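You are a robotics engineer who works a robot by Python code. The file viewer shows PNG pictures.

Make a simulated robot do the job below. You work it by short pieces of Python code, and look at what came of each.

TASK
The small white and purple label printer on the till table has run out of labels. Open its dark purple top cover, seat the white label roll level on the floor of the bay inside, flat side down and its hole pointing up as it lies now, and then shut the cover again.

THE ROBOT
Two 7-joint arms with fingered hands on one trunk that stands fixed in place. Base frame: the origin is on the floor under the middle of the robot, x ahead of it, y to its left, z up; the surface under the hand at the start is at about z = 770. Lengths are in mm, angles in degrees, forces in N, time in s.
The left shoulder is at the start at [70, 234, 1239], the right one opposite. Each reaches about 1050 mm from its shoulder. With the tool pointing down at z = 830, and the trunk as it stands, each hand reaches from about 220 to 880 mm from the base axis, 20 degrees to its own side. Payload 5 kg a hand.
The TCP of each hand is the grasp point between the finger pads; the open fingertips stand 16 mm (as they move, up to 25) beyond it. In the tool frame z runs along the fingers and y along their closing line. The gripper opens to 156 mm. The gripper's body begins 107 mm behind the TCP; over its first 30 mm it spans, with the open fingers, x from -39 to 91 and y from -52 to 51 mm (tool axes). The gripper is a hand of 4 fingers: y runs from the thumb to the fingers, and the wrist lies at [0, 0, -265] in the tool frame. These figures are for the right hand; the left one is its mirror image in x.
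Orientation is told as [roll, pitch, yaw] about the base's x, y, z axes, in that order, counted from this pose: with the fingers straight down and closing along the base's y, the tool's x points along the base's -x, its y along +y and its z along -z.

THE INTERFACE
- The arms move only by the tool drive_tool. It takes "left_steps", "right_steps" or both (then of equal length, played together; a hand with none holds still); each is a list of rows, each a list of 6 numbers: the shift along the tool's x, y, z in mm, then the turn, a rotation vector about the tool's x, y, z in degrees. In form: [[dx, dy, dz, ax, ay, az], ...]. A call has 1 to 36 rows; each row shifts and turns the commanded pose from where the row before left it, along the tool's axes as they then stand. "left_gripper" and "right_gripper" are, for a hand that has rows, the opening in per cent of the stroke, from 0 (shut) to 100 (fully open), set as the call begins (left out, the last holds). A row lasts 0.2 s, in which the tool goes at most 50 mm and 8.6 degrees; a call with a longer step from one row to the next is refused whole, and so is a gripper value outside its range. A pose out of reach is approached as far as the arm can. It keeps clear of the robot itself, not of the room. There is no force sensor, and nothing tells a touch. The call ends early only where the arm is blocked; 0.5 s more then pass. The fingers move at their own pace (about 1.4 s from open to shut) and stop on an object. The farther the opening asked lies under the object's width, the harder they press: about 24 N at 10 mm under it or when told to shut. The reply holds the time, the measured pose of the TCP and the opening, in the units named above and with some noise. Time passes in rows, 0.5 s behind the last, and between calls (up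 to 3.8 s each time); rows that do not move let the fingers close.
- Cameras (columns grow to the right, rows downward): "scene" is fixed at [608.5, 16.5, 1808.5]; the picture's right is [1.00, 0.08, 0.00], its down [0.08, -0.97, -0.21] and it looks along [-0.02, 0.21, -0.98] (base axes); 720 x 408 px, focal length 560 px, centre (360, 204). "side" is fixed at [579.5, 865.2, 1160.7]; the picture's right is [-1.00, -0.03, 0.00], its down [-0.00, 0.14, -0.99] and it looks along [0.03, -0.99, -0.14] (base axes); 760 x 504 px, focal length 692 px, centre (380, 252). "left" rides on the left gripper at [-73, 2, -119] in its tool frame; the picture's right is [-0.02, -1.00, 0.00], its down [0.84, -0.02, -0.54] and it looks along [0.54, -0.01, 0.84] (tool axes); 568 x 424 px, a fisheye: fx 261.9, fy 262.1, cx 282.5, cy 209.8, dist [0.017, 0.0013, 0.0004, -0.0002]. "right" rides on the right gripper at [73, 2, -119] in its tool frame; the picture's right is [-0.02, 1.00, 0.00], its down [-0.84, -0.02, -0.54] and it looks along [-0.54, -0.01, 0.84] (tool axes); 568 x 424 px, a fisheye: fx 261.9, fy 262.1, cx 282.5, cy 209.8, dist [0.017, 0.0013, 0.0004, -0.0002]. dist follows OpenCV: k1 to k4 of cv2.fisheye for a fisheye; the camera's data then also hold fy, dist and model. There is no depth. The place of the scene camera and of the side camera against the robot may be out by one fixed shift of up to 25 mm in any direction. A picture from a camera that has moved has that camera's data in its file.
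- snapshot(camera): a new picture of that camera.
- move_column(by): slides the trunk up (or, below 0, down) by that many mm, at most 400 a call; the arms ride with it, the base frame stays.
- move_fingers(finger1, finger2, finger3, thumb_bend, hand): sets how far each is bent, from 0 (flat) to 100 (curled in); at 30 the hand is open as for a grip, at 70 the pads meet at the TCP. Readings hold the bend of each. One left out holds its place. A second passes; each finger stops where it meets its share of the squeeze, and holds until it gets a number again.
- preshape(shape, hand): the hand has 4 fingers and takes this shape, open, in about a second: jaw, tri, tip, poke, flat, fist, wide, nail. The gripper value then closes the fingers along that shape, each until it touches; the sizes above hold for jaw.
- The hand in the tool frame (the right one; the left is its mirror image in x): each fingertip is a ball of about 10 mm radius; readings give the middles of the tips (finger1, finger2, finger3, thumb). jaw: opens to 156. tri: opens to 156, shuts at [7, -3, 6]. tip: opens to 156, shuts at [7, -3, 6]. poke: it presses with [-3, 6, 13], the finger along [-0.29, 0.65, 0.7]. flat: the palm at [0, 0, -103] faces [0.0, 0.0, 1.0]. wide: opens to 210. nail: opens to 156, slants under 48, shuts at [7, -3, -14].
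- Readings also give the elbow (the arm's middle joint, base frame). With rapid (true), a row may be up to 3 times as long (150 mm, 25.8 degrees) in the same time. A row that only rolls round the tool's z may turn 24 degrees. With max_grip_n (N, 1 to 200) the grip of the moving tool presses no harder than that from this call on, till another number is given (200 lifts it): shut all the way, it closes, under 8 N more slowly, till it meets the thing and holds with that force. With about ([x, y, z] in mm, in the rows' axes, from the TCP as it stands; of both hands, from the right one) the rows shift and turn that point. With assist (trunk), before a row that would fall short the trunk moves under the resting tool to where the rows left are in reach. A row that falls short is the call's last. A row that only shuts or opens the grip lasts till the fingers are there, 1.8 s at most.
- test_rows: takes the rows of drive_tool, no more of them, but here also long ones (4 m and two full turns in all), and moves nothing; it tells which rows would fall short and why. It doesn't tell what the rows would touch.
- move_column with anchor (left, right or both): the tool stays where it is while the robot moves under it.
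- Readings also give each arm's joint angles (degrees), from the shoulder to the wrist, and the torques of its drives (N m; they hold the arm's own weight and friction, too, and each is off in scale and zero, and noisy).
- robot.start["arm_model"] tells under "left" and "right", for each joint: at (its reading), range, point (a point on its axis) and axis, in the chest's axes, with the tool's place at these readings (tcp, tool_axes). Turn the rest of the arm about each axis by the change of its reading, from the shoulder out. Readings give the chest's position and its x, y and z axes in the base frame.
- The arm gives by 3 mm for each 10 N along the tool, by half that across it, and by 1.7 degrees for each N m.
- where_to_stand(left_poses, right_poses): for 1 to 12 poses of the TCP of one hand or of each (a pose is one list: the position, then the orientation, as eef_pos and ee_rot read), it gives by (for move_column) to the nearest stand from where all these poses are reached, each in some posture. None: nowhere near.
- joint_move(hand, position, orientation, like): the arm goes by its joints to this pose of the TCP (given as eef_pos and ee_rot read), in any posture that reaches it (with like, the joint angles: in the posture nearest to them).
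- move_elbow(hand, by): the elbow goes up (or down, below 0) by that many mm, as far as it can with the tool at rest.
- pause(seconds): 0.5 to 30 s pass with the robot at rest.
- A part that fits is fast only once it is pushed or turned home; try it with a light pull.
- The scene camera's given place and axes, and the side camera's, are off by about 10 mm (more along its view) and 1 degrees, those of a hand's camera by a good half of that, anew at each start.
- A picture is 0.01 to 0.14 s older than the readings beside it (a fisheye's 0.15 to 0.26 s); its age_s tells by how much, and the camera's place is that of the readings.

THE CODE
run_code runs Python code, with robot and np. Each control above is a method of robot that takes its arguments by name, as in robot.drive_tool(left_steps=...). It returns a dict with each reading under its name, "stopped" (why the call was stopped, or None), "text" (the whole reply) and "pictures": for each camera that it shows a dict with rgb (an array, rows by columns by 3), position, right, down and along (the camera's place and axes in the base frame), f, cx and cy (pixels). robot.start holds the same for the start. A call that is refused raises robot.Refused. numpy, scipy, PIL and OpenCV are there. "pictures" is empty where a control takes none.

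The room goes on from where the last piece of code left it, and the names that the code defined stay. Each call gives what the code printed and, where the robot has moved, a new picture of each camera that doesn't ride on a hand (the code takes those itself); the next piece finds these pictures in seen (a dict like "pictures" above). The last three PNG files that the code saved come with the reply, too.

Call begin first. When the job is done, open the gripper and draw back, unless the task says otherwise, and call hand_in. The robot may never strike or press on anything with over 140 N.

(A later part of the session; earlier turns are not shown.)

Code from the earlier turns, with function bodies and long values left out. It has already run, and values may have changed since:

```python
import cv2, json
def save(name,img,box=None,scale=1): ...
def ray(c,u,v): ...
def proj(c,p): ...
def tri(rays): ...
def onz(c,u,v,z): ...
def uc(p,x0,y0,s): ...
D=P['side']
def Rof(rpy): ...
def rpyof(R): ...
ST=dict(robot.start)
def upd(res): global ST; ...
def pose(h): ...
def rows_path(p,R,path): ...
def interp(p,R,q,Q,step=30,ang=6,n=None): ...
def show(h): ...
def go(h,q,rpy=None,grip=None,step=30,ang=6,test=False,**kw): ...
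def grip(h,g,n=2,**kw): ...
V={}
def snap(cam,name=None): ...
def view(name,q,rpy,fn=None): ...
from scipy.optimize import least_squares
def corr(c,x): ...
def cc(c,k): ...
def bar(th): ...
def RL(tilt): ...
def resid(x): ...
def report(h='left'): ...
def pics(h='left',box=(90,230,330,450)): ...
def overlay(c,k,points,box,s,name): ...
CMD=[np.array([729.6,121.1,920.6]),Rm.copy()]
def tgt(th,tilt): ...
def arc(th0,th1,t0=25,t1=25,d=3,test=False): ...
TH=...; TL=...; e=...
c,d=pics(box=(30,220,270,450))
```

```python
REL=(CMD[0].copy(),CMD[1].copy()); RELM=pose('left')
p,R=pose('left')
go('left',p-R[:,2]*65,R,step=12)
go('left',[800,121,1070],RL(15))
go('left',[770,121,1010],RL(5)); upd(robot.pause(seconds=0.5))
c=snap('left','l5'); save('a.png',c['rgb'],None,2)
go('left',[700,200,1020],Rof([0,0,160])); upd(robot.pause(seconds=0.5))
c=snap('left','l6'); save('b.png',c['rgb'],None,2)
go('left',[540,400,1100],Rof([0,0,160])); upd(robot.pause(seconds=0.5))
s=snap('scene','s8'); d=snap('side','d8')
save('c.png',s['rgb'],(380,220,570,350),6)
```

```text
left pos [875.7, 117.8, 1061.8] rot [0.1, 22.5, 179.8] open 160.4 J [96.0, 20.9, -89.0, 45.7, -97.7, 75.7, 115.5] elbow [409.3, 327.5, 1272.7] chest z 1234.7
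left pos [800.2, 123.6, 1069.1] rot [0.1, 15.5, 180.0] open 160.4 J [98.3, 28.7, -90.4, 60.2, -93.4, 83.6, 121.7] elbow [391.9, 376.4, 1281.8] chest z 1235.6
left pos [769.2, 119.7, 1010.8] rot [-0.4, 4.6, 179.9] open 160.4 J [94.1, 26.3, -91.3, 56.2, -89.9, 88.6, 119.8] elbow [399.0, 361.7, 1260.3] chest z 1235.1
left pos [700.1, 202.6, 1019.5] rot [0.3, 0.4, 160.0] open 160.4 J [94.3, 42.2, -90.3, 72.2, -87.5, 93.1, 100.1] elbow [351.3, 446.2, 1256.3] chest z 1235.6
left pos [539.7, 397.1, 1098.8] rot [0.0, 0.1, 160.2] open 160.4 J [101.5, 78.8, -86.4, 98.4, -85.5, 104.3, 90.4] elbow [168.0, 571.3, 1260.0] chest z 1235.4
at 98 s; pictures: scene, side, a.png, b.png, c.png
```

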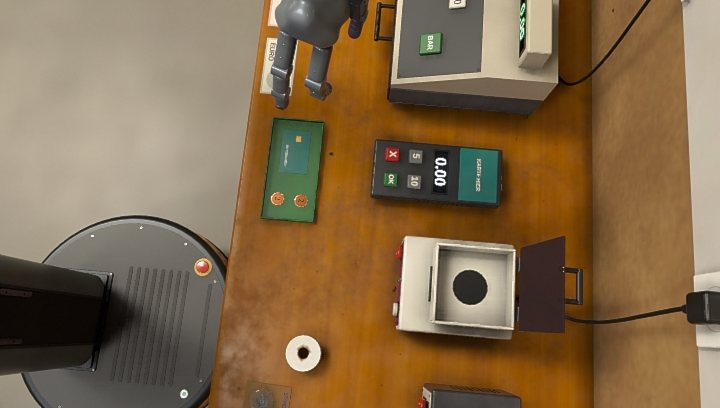

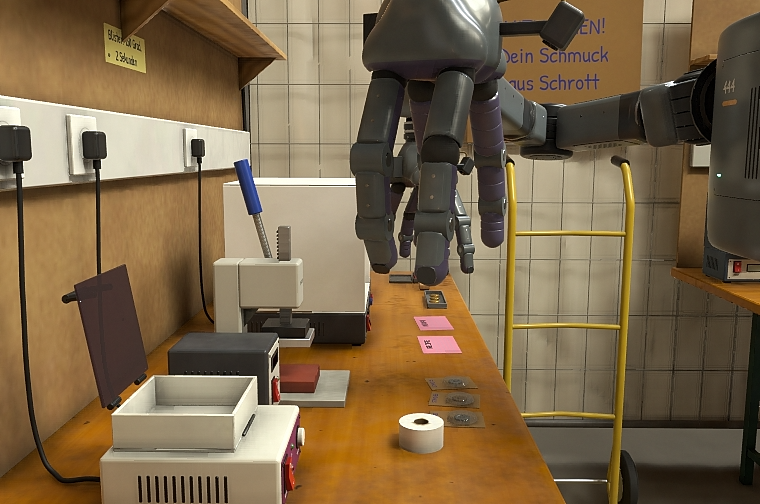

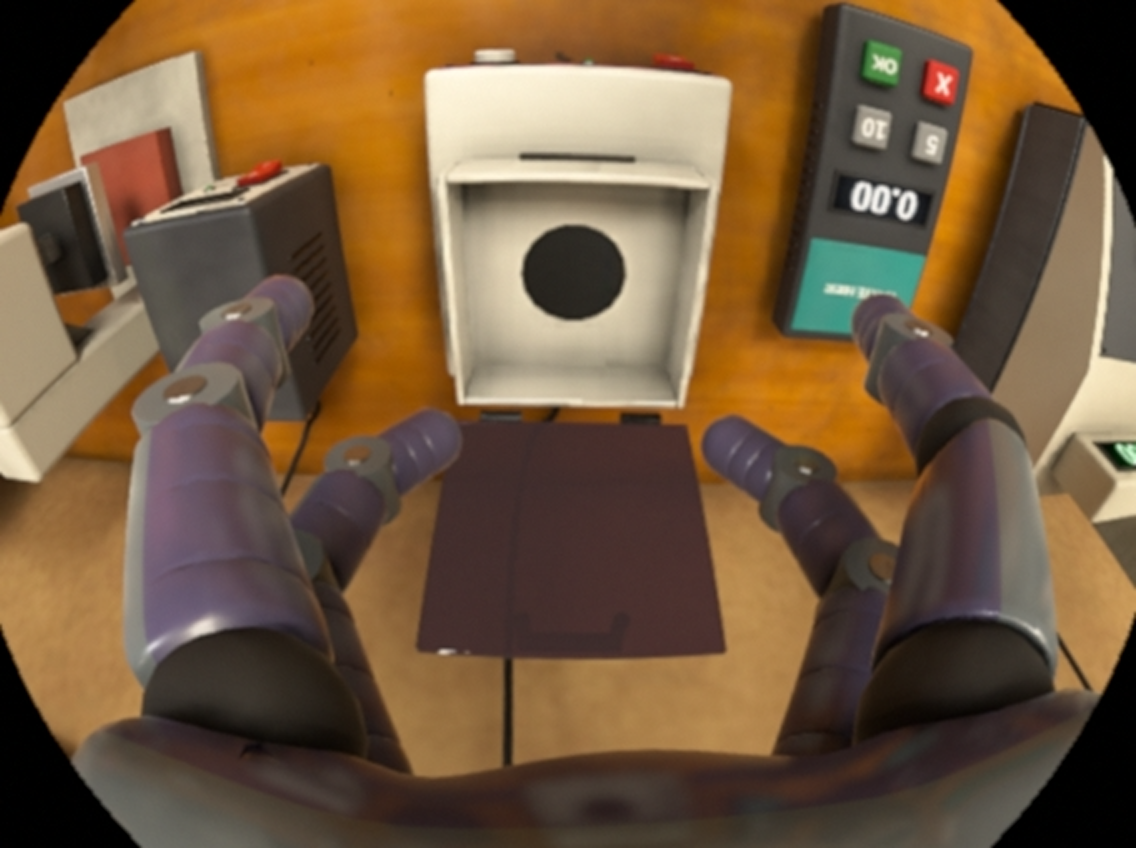

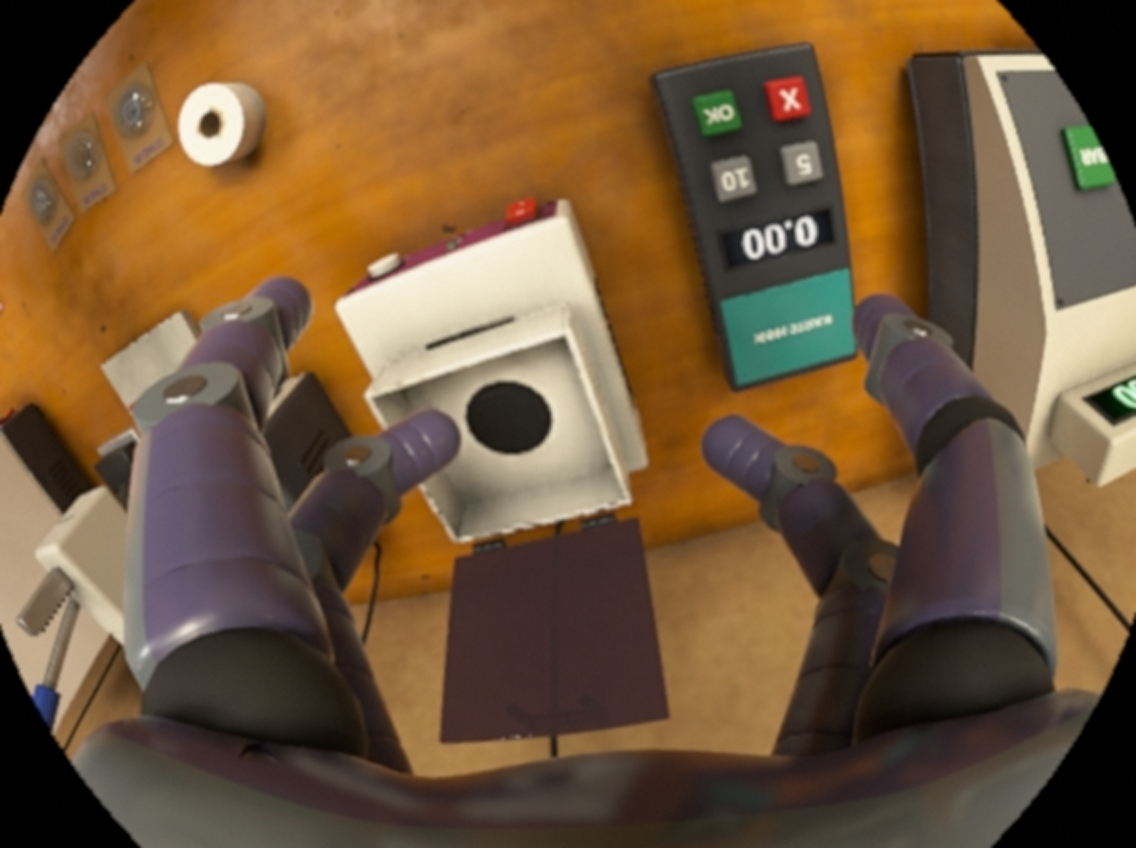

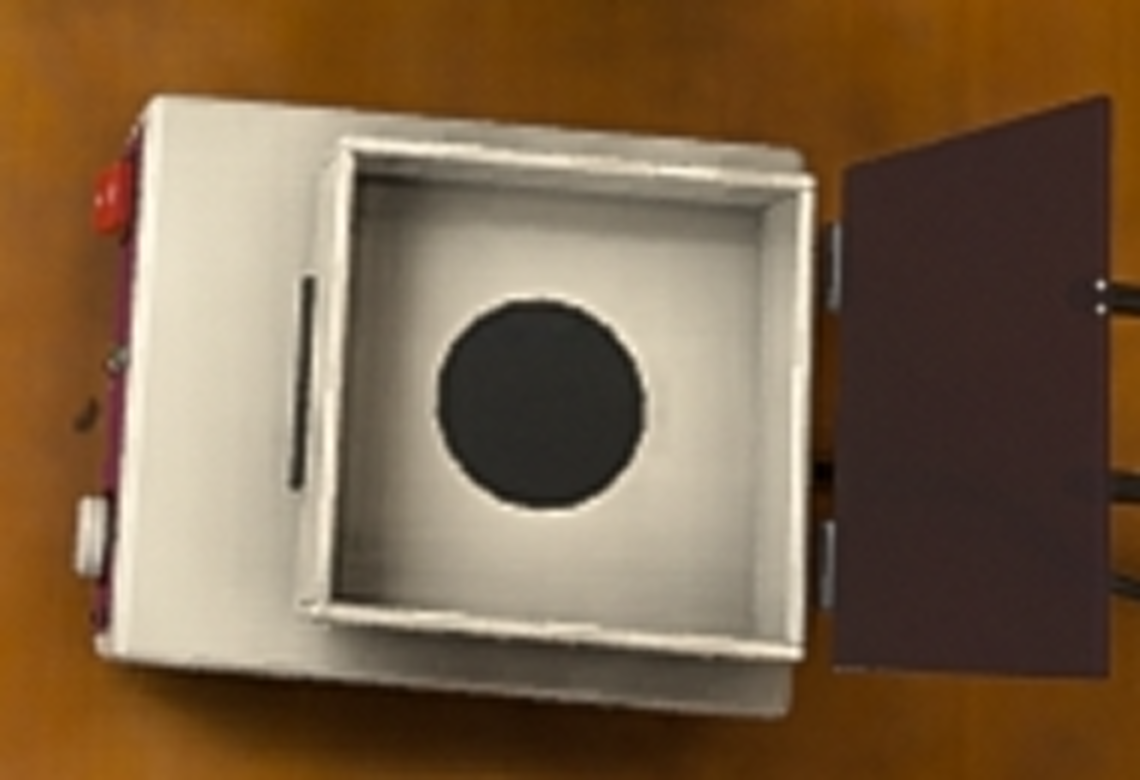

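```python
def T(*a): return tri([ray(cc(V[k],k[0]),*uv) for k,uv in a])
h2=lambda p:uc(p,0,0,2); s6=lambda p:uc(p,380,220,6); d4=lambda p:uc(p,30,220,4)
print('disc',T(('l5',h2((573.5,272))),('l6',h2((509,417))),('s8',s6((541,404)))))
print('rim FL',T(('l5',h2((716,178))),('l6',h2((573,332))),('s8',s6((344,138))),('d7',d4((814,782)))))
print('rim FR',T(('l5',h2((440,175))),('l6',h2((367,396))),('s8',s6((315,618))),('d7',d4((907,624)))))
print('rim BL',T(('l5',h2((682,407))),('l6',h2((631,502))),('s8',s6((817,176))),('d7',d4((328,777)))))
print('rim BR',T(('l5',h2((459,404))),('l6',h2((455,543))),('s8',s6((802,660))),('d7',d4((494,622)))))
print('floor BR',T(('l5',h2((481,366))),('s8',s6((752,632))),('d7',d4((503,741)))))
def circle_fit(c,k,mask_fn,seed,z):
    im=c['rgb'].astype(float); m=mask_fn(im).astype(np.uint8)
    n,lab=cv2.connectedComponents(m); mm=(lab==lab[int(seed[1]),int(seed[0])]).astype(np.uint8)
    cs,_=cv2.findContours(cv2.resize(mm,None,fx=4,fy=4,interpolation=cv2.INTER_NEAREST),cv2.RETR_EXTERNAL,cv2.CHAIN_APPROX_NONE)
    q=np.array([onz(cc(c,k),(u+.5)/4-.5,(v+.5)/4-.5,z)[:2] for u,v in cs[0][:,0]])
    s=least_squares(lambda x:np.linalg.norm(q-x[:2],axis=1)-x[2],np.r_[q.mean(0),30],loss='soft_l1',f_scale=0.5); return s.x
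for z in(845,848,851):
    print(z,[circle_fit(V[k],k[0],lambda im:im.mean(2)<100,sd,z) for k,sd in(('l5',(287,136)),('l6',(254,208)),('s8',(470,287)))])
for z in (797,800,803,806):
    print(z,[circle_fit(V[k],k[0],lambda im:im[...,2]>170,sd,z) for k,sd in(('r6',(255,130)),('r1',(220,47)),('s8',(292,353)))])
Dc=cc(D,'d')
print('roll top centre',[ (lambda o,d:o+d*(-12-o[1])/d[1])(*ray(Dc,*uc(p,80,320,3))) for p in[(1024,305),(957,305),(1092,305)]])
print('roll front bottom/top',[ (lambda o,d:o+d*(18-o[1])/d[1])(*ray(Dc,*uc(p,80,320,3))) for p in[(1024,399),(1024,332)]])
save('a.png',D['rgb'],(385,400,460,465),10)
```

```text
disc (array([802.1, 121. , 846.5]), array([0.5, 0. , 0.5]))
rim FL (array([737.4, 185.6, 887.4]), array([1.7, 2.9, 1.1, 0.5]))
rim FR (array([737. ,  57.2, 886.4]), array([1.3, 1.5, 2. , 0.8]))
rim BL (array([865.7, 184.9, 888.2]), array([0.3, 0.7, 0.9, 1. ]))
rim BR (array([865.3,  56. , 887.3]), array([1.2, 0.6, 0.9, 1.5]))
floor BR (array([861.4,  63.7, 851.8]), array([1.9, 1.3, 1.1]))
845 [array([804. , 121.4,  29.1]), array([804.1, 119.2,  29.1]), array([801.9, 120.8,  29. ])]
848 [array([802.8, 121.3,  28.8]), array([802.4, 120.2,  28.8]), array([801.3, 120.5,  28.9])]
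851 [array([801.6, 121.2,  28.5]), array([800.7, 121.2,  28.5]), array([800.7, 120.3,  28.8])]
797 [array([531.4, -12.9,  30. ]), array([529.4, -12.1,  29.6]), array([528.1, -11.6,  29.6])]
800 [array([530.5, -12.8,  29.6]), array([529.6, -11.6,  29.4]), array([528.4, -11.4,  29.5])]
803 [array([529.7, -12.7,  29.3]), array([529.7, -11.1,  29.2]), array([528.6, -11.3,  29.4])]
806 [array([528.9, -12.6,  28.9]), array([529.9, -10.6,  28.9]), array([528.9, -11.2,  29.4])]
roll top centre [array([529.8, -12. , 799.9]), array([559.8, -12. , 799.8]), array([499.4, -12. , 799.9])]
roll front bottom/top [array([531.1,  18. , 769.1]), array([531.4,  18. , 799.9])]
at 98 s; pictures: a.png
```

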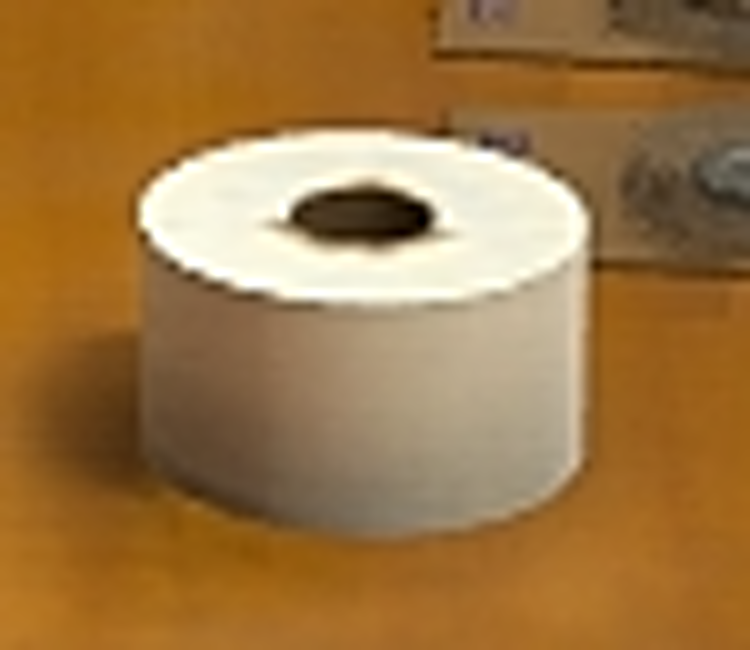

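```python
go('right',[470,-320,1020],[0,0,30])
RG=Rof([0,0,135]); ROLL=np.array([529.5,-11.8,790.])
upd(robot.move_fingers(finger2=48,finger3=48,hand='left')); print(ST['left_fingertips'])
PG=ROLL-RG@np.array([22,0,7.]); print(PG)
go('left',[520,60,980],RG)
go('left',PG+[0,0,55],RG); upd(robot.pause(seconds=0.5)); report()
c,d=pics(box=(310,280,550,480)); V['l7']=c
print(circle_fit(c,'l',lambda im:im[...,2]>170,proj(cc(c,'l'),[529.5,8,800]),800))
```

```text
right pos [471.6, -319.8, 1021.9] rot [0.2, -0.1, 30.1] open 155.0 J [74.5, 85.7, -65.9, 136.4, 95.6, -96.7, -69.3] elbow [127.0, -581.2, 1231.5] chest z 1235.2
[[-22.0, 88.7, 6.3], [22.0, 51.6, 6.0], [21.9, -52.4, 6.0], [-22.0, -87.1, 6.5]]
[513.9   3.8 797. ]
left pos [521.4, 62.2, 982.8] rot [0.3, 0.0, 135.3] open 160.4 J [93.1, 43.0, -92.1, 104.3, -87.5, 89.4, 106.5] elbow [349.0, 448.0, 1249.0] chest z 1236.0
left pos [513.1, 3.0, 851.5] rot [0.0, 0.1, 134.8] open 160.4 J [83.5, 32.9, -98.3, 98.4, -97.3, 79.1, 111.4] elbow [380.6, 397.8, 1199.8] chest z 1239.1
tips [[434.6, -44.4, 845.4], [491.9, -49.5, 845.7], [565.6, 23.9, 845.7], [559.3, 79.5, 845.2]] [30.0, 48.0, 48.0, 32.0]
[529.9 -13.5  29.9]
at 106 s; pictures: scene, side, a.png, b.png
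```

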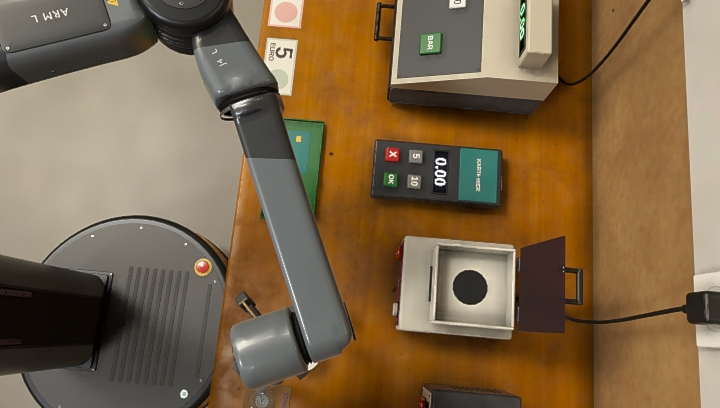

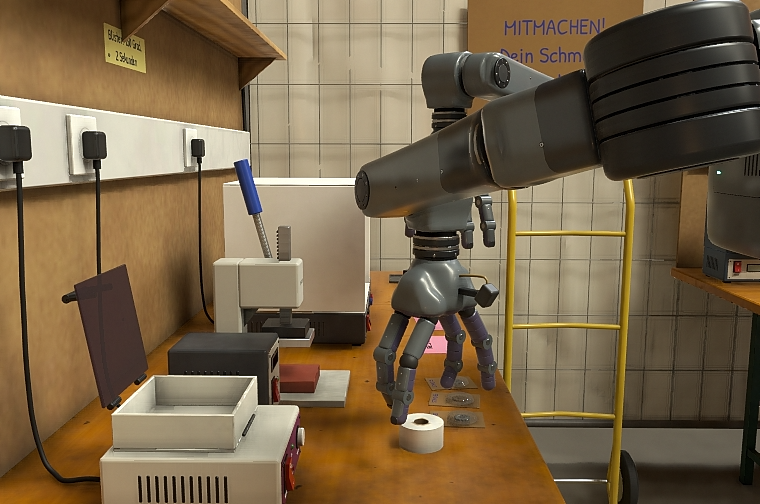

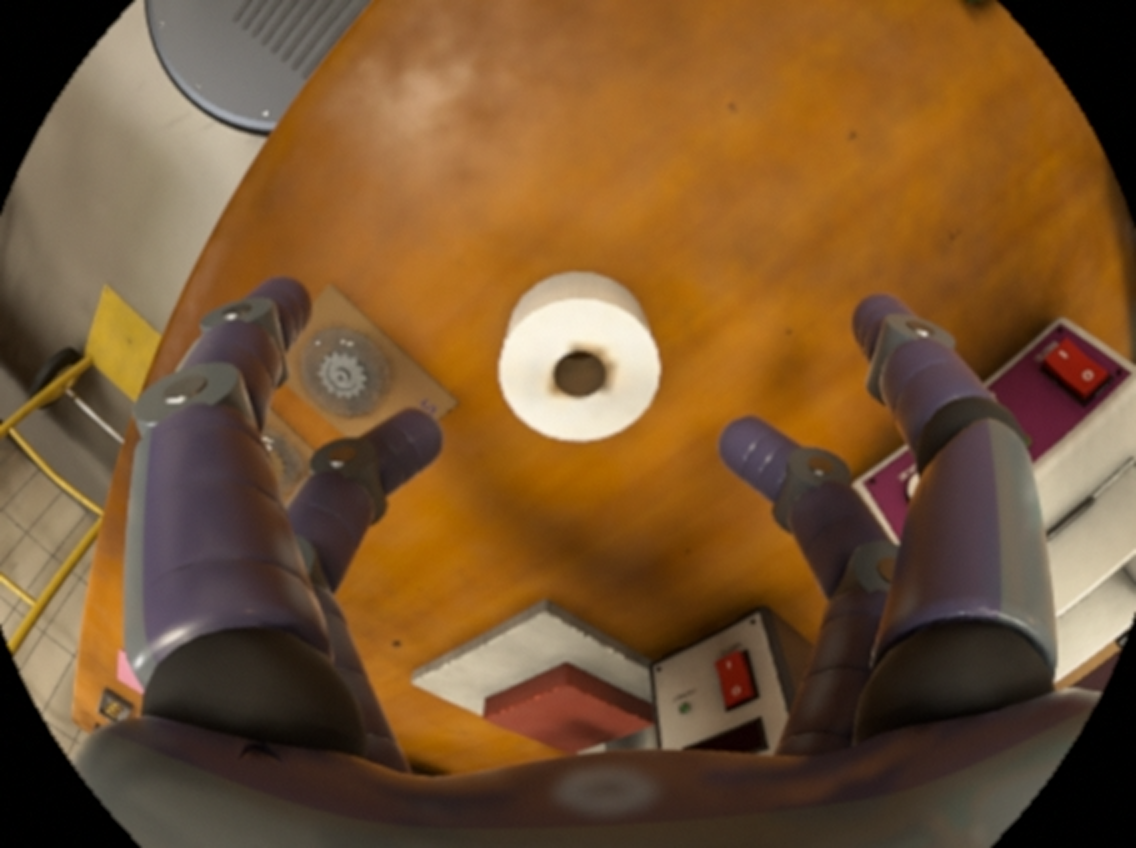

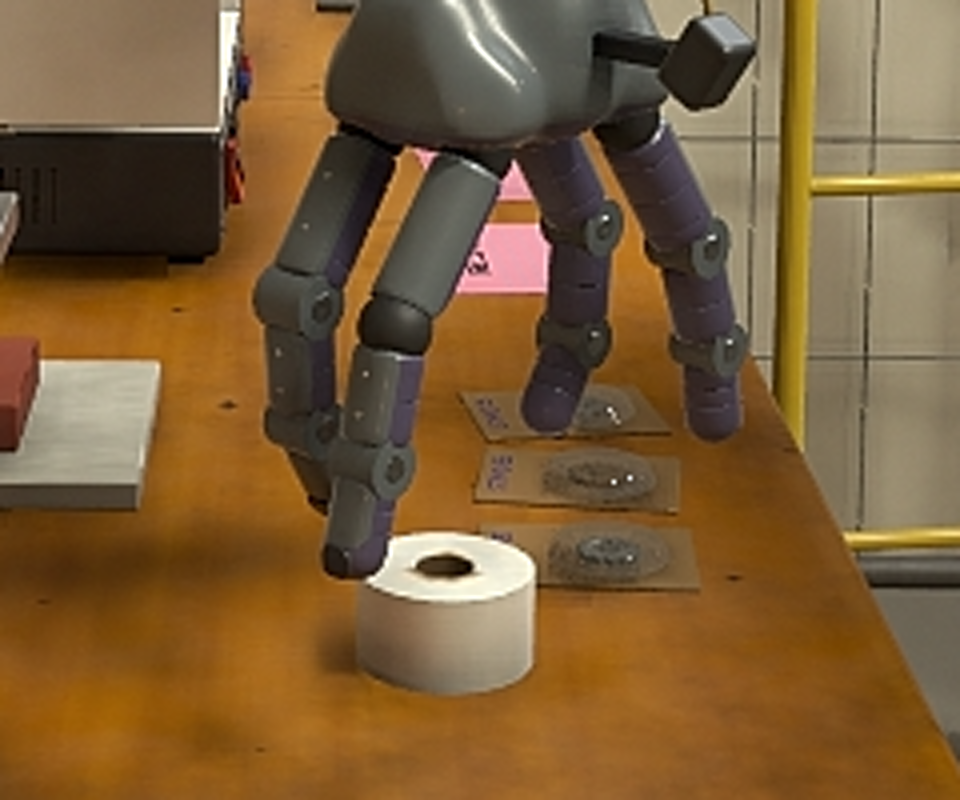

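```python
ROLL=np.array([529.7,-12.4,790.]); PG=ROLL-RG@np.array([22,0,7.])
go('left',PG+[0,0,12],RG,step=12,max_grip_n=14)
go('left',PG,RG,step=6); upd(robot.pause(seconds=0.5)); report()
upd(robot.move_fingers(finger2=53,finger3=53,hand='left')); report()
upd(robot.move_fingers(finger2=68,finger3=68,hand='left')); report()
upd(robot.pause(seconds=0.5)); report(); show('left'); print(ST['left_fingertips'])
c,d=pics(box=(310,280,550,480)); V['l8']=c
```

```text
left pos [515.2, 2.3, 808.9] rot [0.0, 0.0, 134.8] open 160.4 J [80.4, 31.8, -99.9, 95.8, -99.9, 76.0, 110.8] elbow [381.3, 391.7, 1180.6] chest z 1239.1
left pos [513.1, 5.2, 797.2] rot [0.0, 0.1, 134.8] open 160.4 J [79.5, 31.6, -100.4, 95.4, -100.8, 75.1, 110.8] elbow [381.2, 389.6, 1177.4] chest z 1239.1
tips [[434.7, -41.8, 790.9], [492.0, -46.9, 791.2], [565.7, 26.5, 791.2], [559.4, 82.1, 790.7]] [30.0, 48.0, 48.0, 32.0]
tips [[434.7, -41.7, 790.9], [497.5, -40.6, 790.6], [558.8, 19.6, 791.0], [560.4, 83.0, 792.3]] [30.0, 53.0, 53.0, 33.0]
tips [[435.3, -43.9, 791.9], [503.6, -38.2, 789.9], [555.4, 14.7, 788.7], [561.0, 80.8, 793.3]] [30.0, 55.0, 56.0, 33.0]
tips [[435.2, -43.9, 791.8], [503.5, -38.2, 790.0], [555.3, 14.6, 788.8], [560.9, 80.8, 793.2]] [30.0, 55.0, 56.0, 33.0]
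left pos [513.6, 3.0, 798.2] rot [0.0, 0.2, 134.8] open 160.4 J [79.5, 31.7, -100.4, 95.5, -100.8, 75.1, 110.8] elbow [378.3, 389.9, 1177.0] chest z 1239.1
[[-22.0, 88.7, 6.3], [22.1, 36.2, 8.3], [21.1, -37.8, 9.5], [-21.9, -88.4, 4.9]]
at 111 s; pictures: scene, side, a.png, b.png
```

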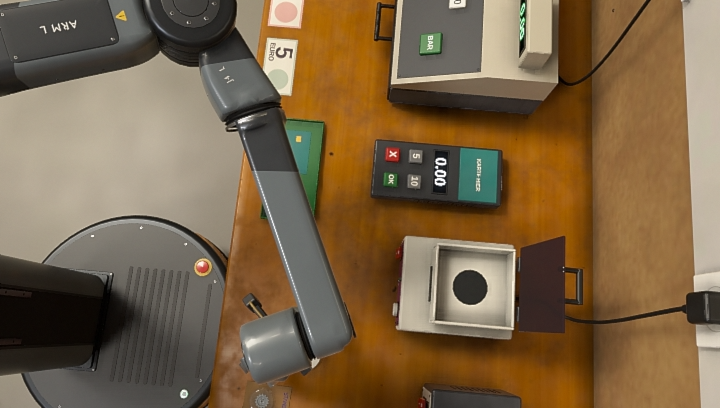

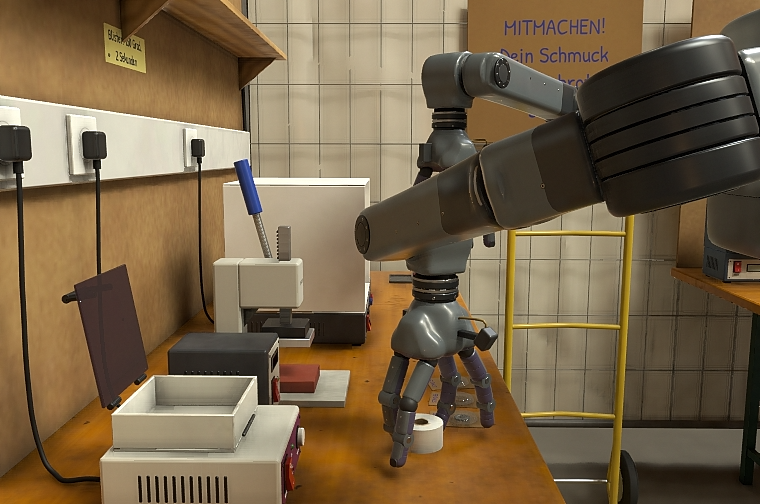

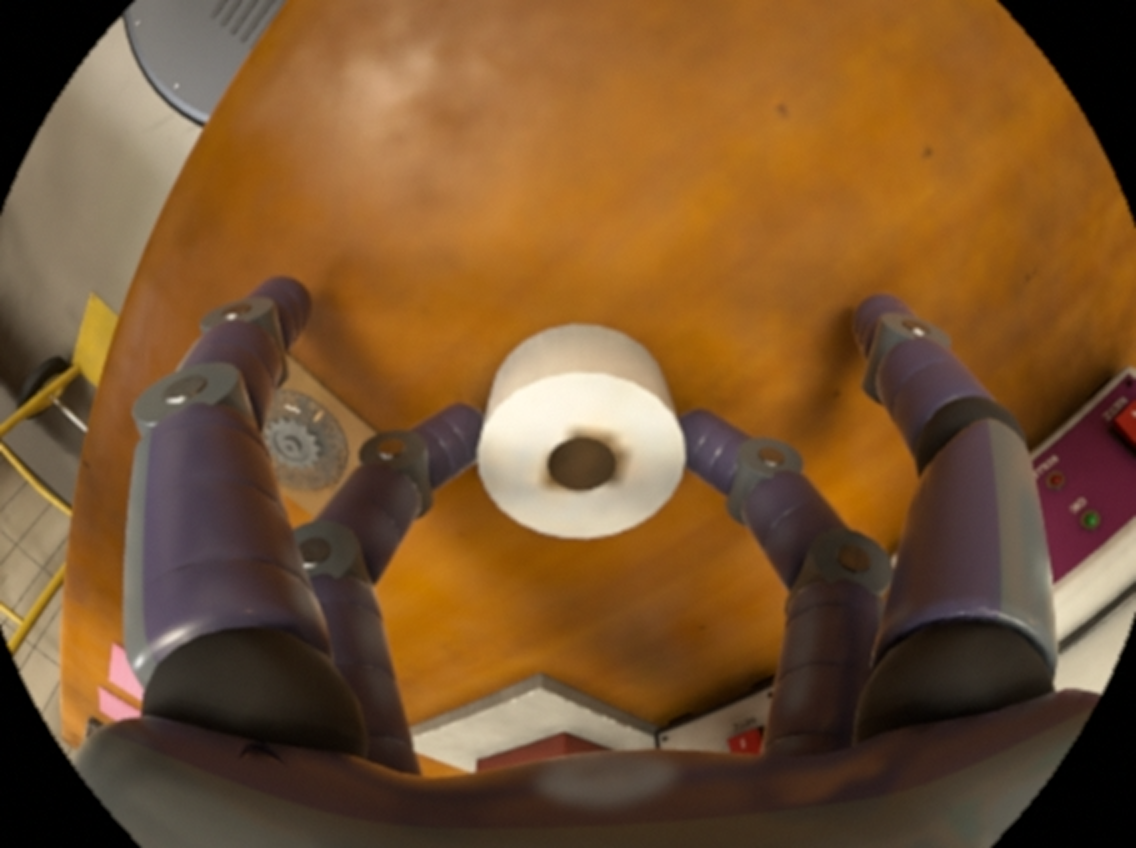

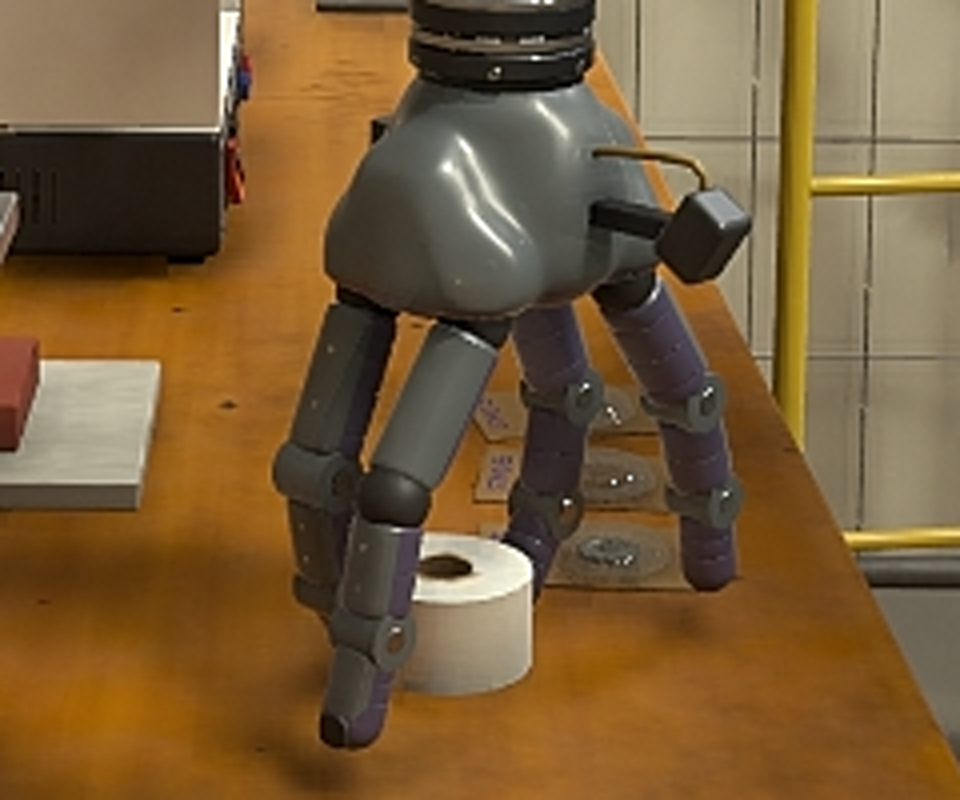

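```python
pg,Rg=pose('left')
rc=circle_fit(c,'l',lambda im:im[...,2]>170,proj(cc(c,'l'),[529.5,8,800]),800); print(rc)
go('left',pg+[0,0,30],RG,step=6)
go('left',pg+[0,0,165],RG,step=20); upd(robot.pause(seconds=0.5)); print(ST['left_fingertips'])
c,d=pics(box=(310,180,550,380)); V['l9']=c
```

```text
[524.   -7.5  22.7]
left pos [513.0, 3.8, 828.0] rot [-0.3, -0.2, 135.4] open 160.4 J [81.5, 32.2, -98.9, 97.1, -99.2, 78.0, 111.8] elbow [381.6, 394.5, 1188.9] chest z 1239.1
left pos [513.1, 3.1, 962.5] rot [0.0, -0.1, 134.9] open 160.4 J [91.3, 34.3, -92.5, 101.0, -89.2, 88.3, 111.5] elbow [379.1, 407.8, 1240.1] chest z 1234.3
[[-22.0, 88.7, 6.3], [22.1, 37.4, 10.0], [21.1, -37.8, 9.5], [-21.9, -88.4, 4.9]]
at 115 s; pictures: scene, side, a.png, b.png
```

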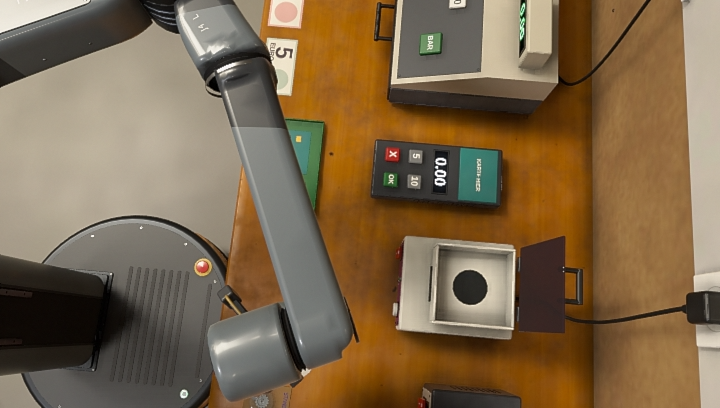

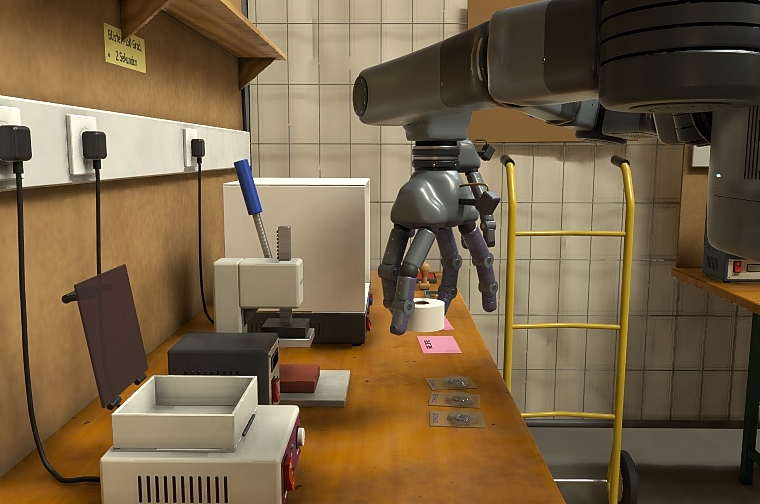

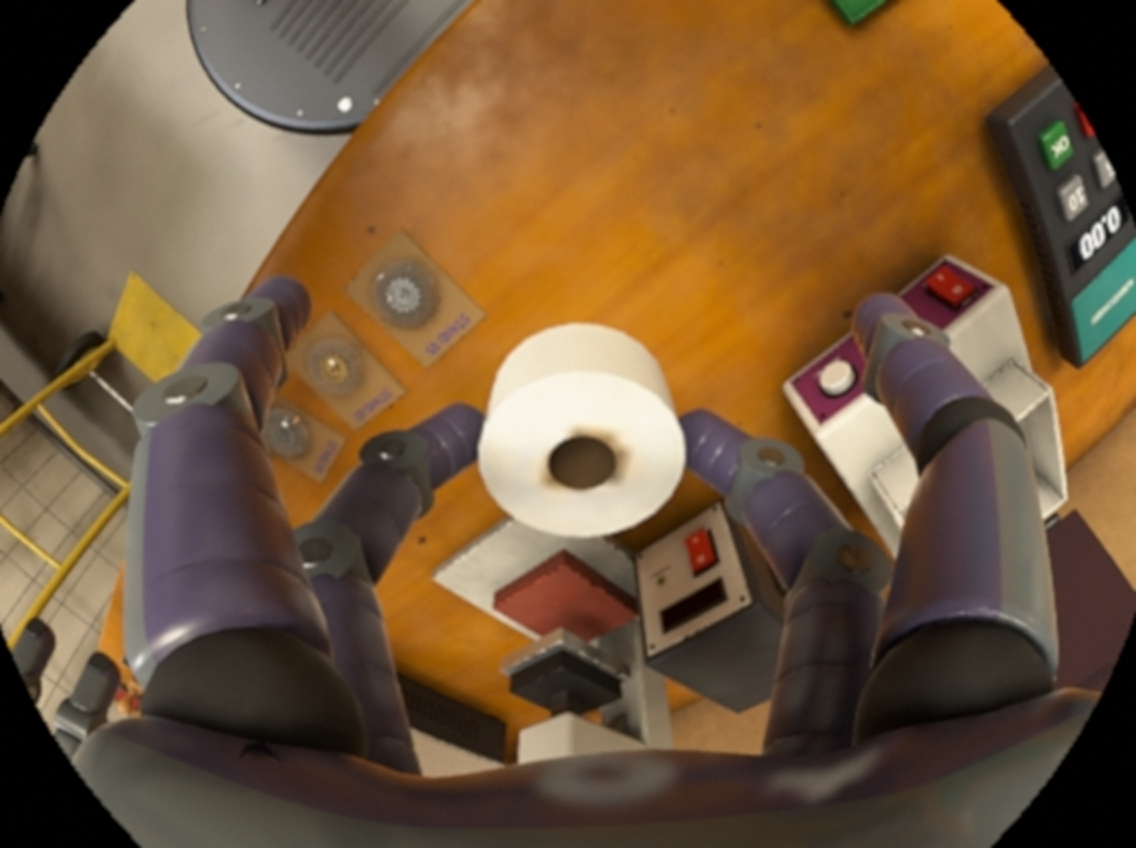

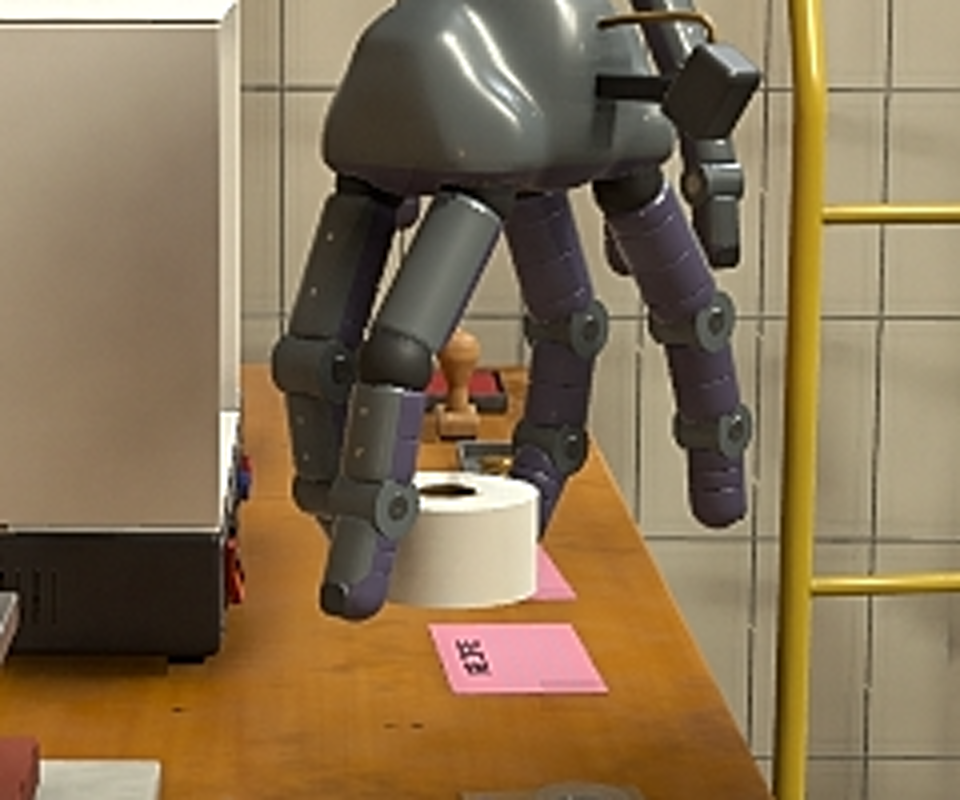

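```python
PB=np.array([785.2,135.9,0])
go('left',[700,120,962],RG,step=25)
go('left',PB+[0,0,962],RG,step=15)
go('left',PB+[0,0,925],RG,step=10); upd(robot.pause(seconds=0.5)); report()
c,d=pics(box=(60,240,300,470)); V['l10']=c
```

```text
left pos [702.0, 119.2, 960.6] rot [0.1, -0.2, 134.9] open 160.3 J [91.1, 33.0, -92.9, 69.3, -88.3, 88.5, 81.2] elbow [386.0, 399.6, 1238.2] chest z 1234.7
left pos [784.1, 137.2, 962.4] rot [0.4, 0.1, 134.9] open 160.3 J [90.4, 21.9, -92.1, 44.5, -87.9, 88.9, 67.5] elbow [407.8, 334.8, 1233.9] chest z 1234.7
left pos [784.8, 135.5, 926.1] rot [-0.6, 0.1, 135.4] open 160.3 J [87.9, 21.5, -92.9, 44.5, -89.1, 85.7, 68.4] elbow [407.0, 330.1, 1215.0] chest z 1234.7
tips [[707.1, 87.9, 919.1], [774.6, 93.5, 916.0], [826.6, 147.8, 917.3], [831.5, 213.9, 922.4]] [30.0, 55.0, 55.0, 33.0]
at 121 s; pictures: scene, side, a.png, b.png
```

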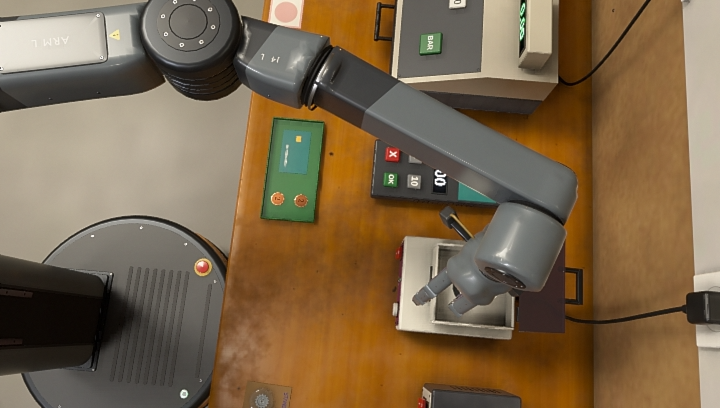

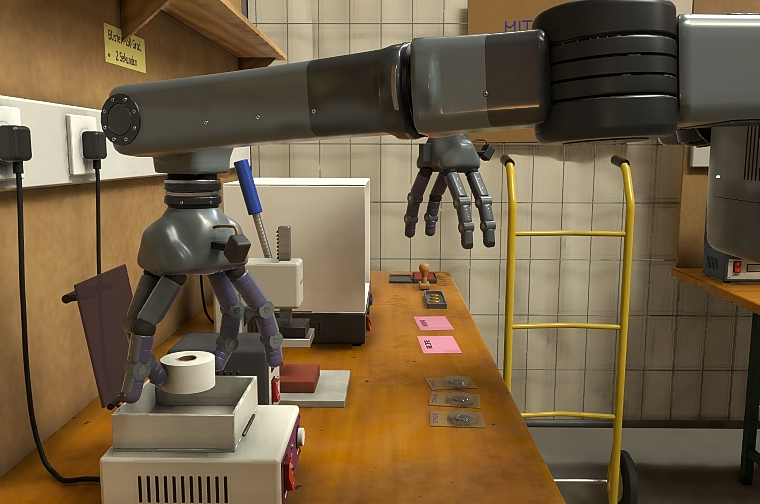

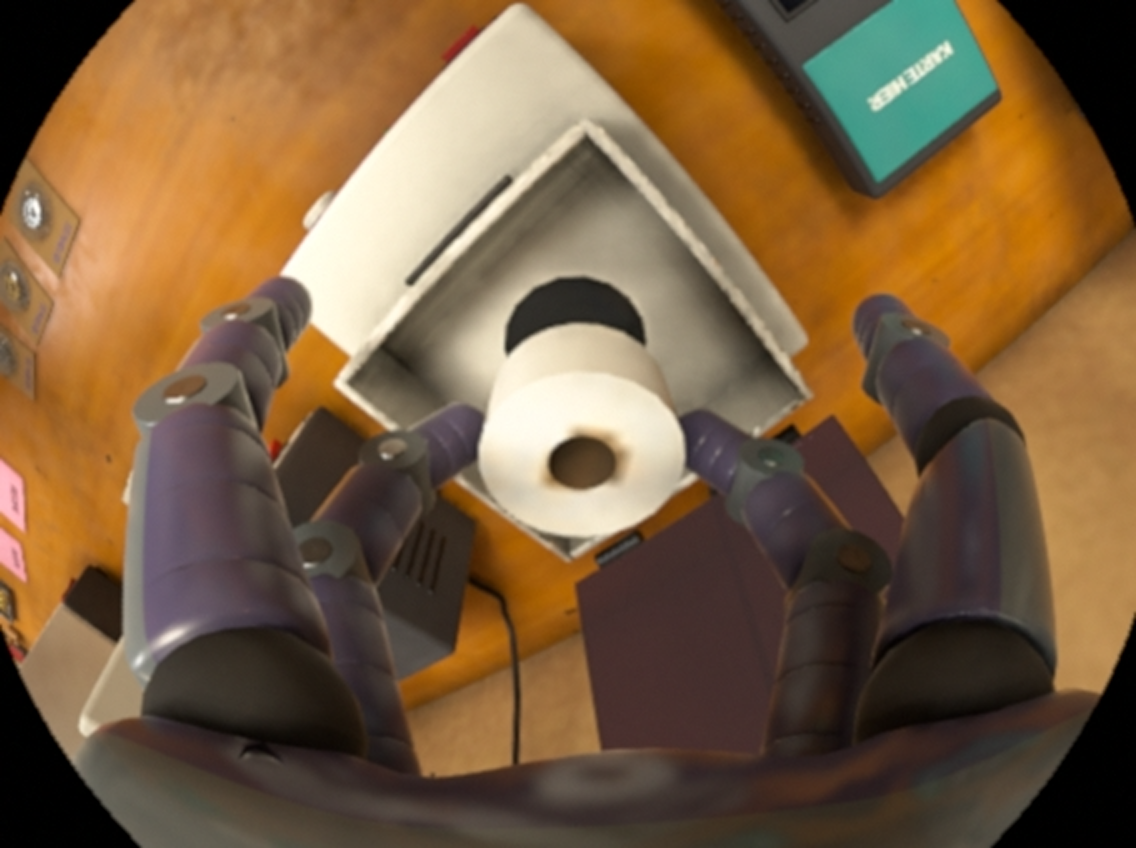

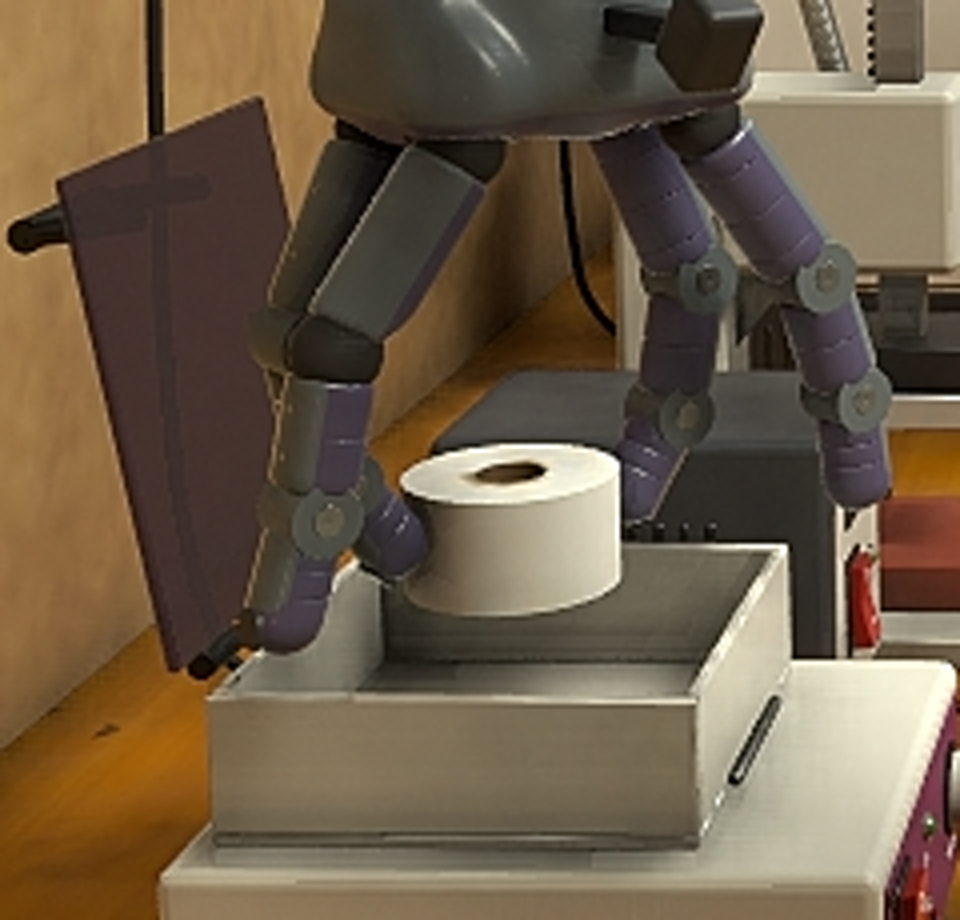

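```python
go('left',PB+[0,0,900],RG,step=7)
go('left',PB+[0,0,885],RG,step=5); upd(robot.pause(seconds=0.5)); report(); print(ST['left_fingertips'],ST['left_joint torques'])
c,d=pics(box=(60,240,300,470)); V['l11']=c
cq=cc(c,'l')
```

```text
left pos [787.1, 135.0, 898.7] rot [0.2, 0.1, 134.9] open 160.3 J [85.8, 20.5, -93.0, 42.3, -89.0, 84.0, 66.7] elbow [411.1, 328.9, 1205.6] chest z 1234.7
left pos [784.5, 136.7, 884.8] rot [-0.1, -0.2, 134.8] open 160.3 J [84.9, 20.6, -93.4, 42.6, -89.5, 83.1, 66.9] elbow [407.0, 328.1, 1203.5] chest z 1234.7
tips [[706.2, 89.9, 878.5], [773.6, 94.8, 874.8], [826.3, 148.5, 875.5], [831.9, 214.7, 880.5]] [30.0, 55.0, 55.0, 33.0]
[[-22.0, 88.7, 6.3], [22.1, 37.4, 10.0], [21.1, -37.8, 9.5], [-21.9, -88.4, 4.9]] [43.32, 1.14, 10.48, 0.65, 1.64, 0.05, -0.16]
at 124 s; pictures: scene, side, a.png, b.png
```

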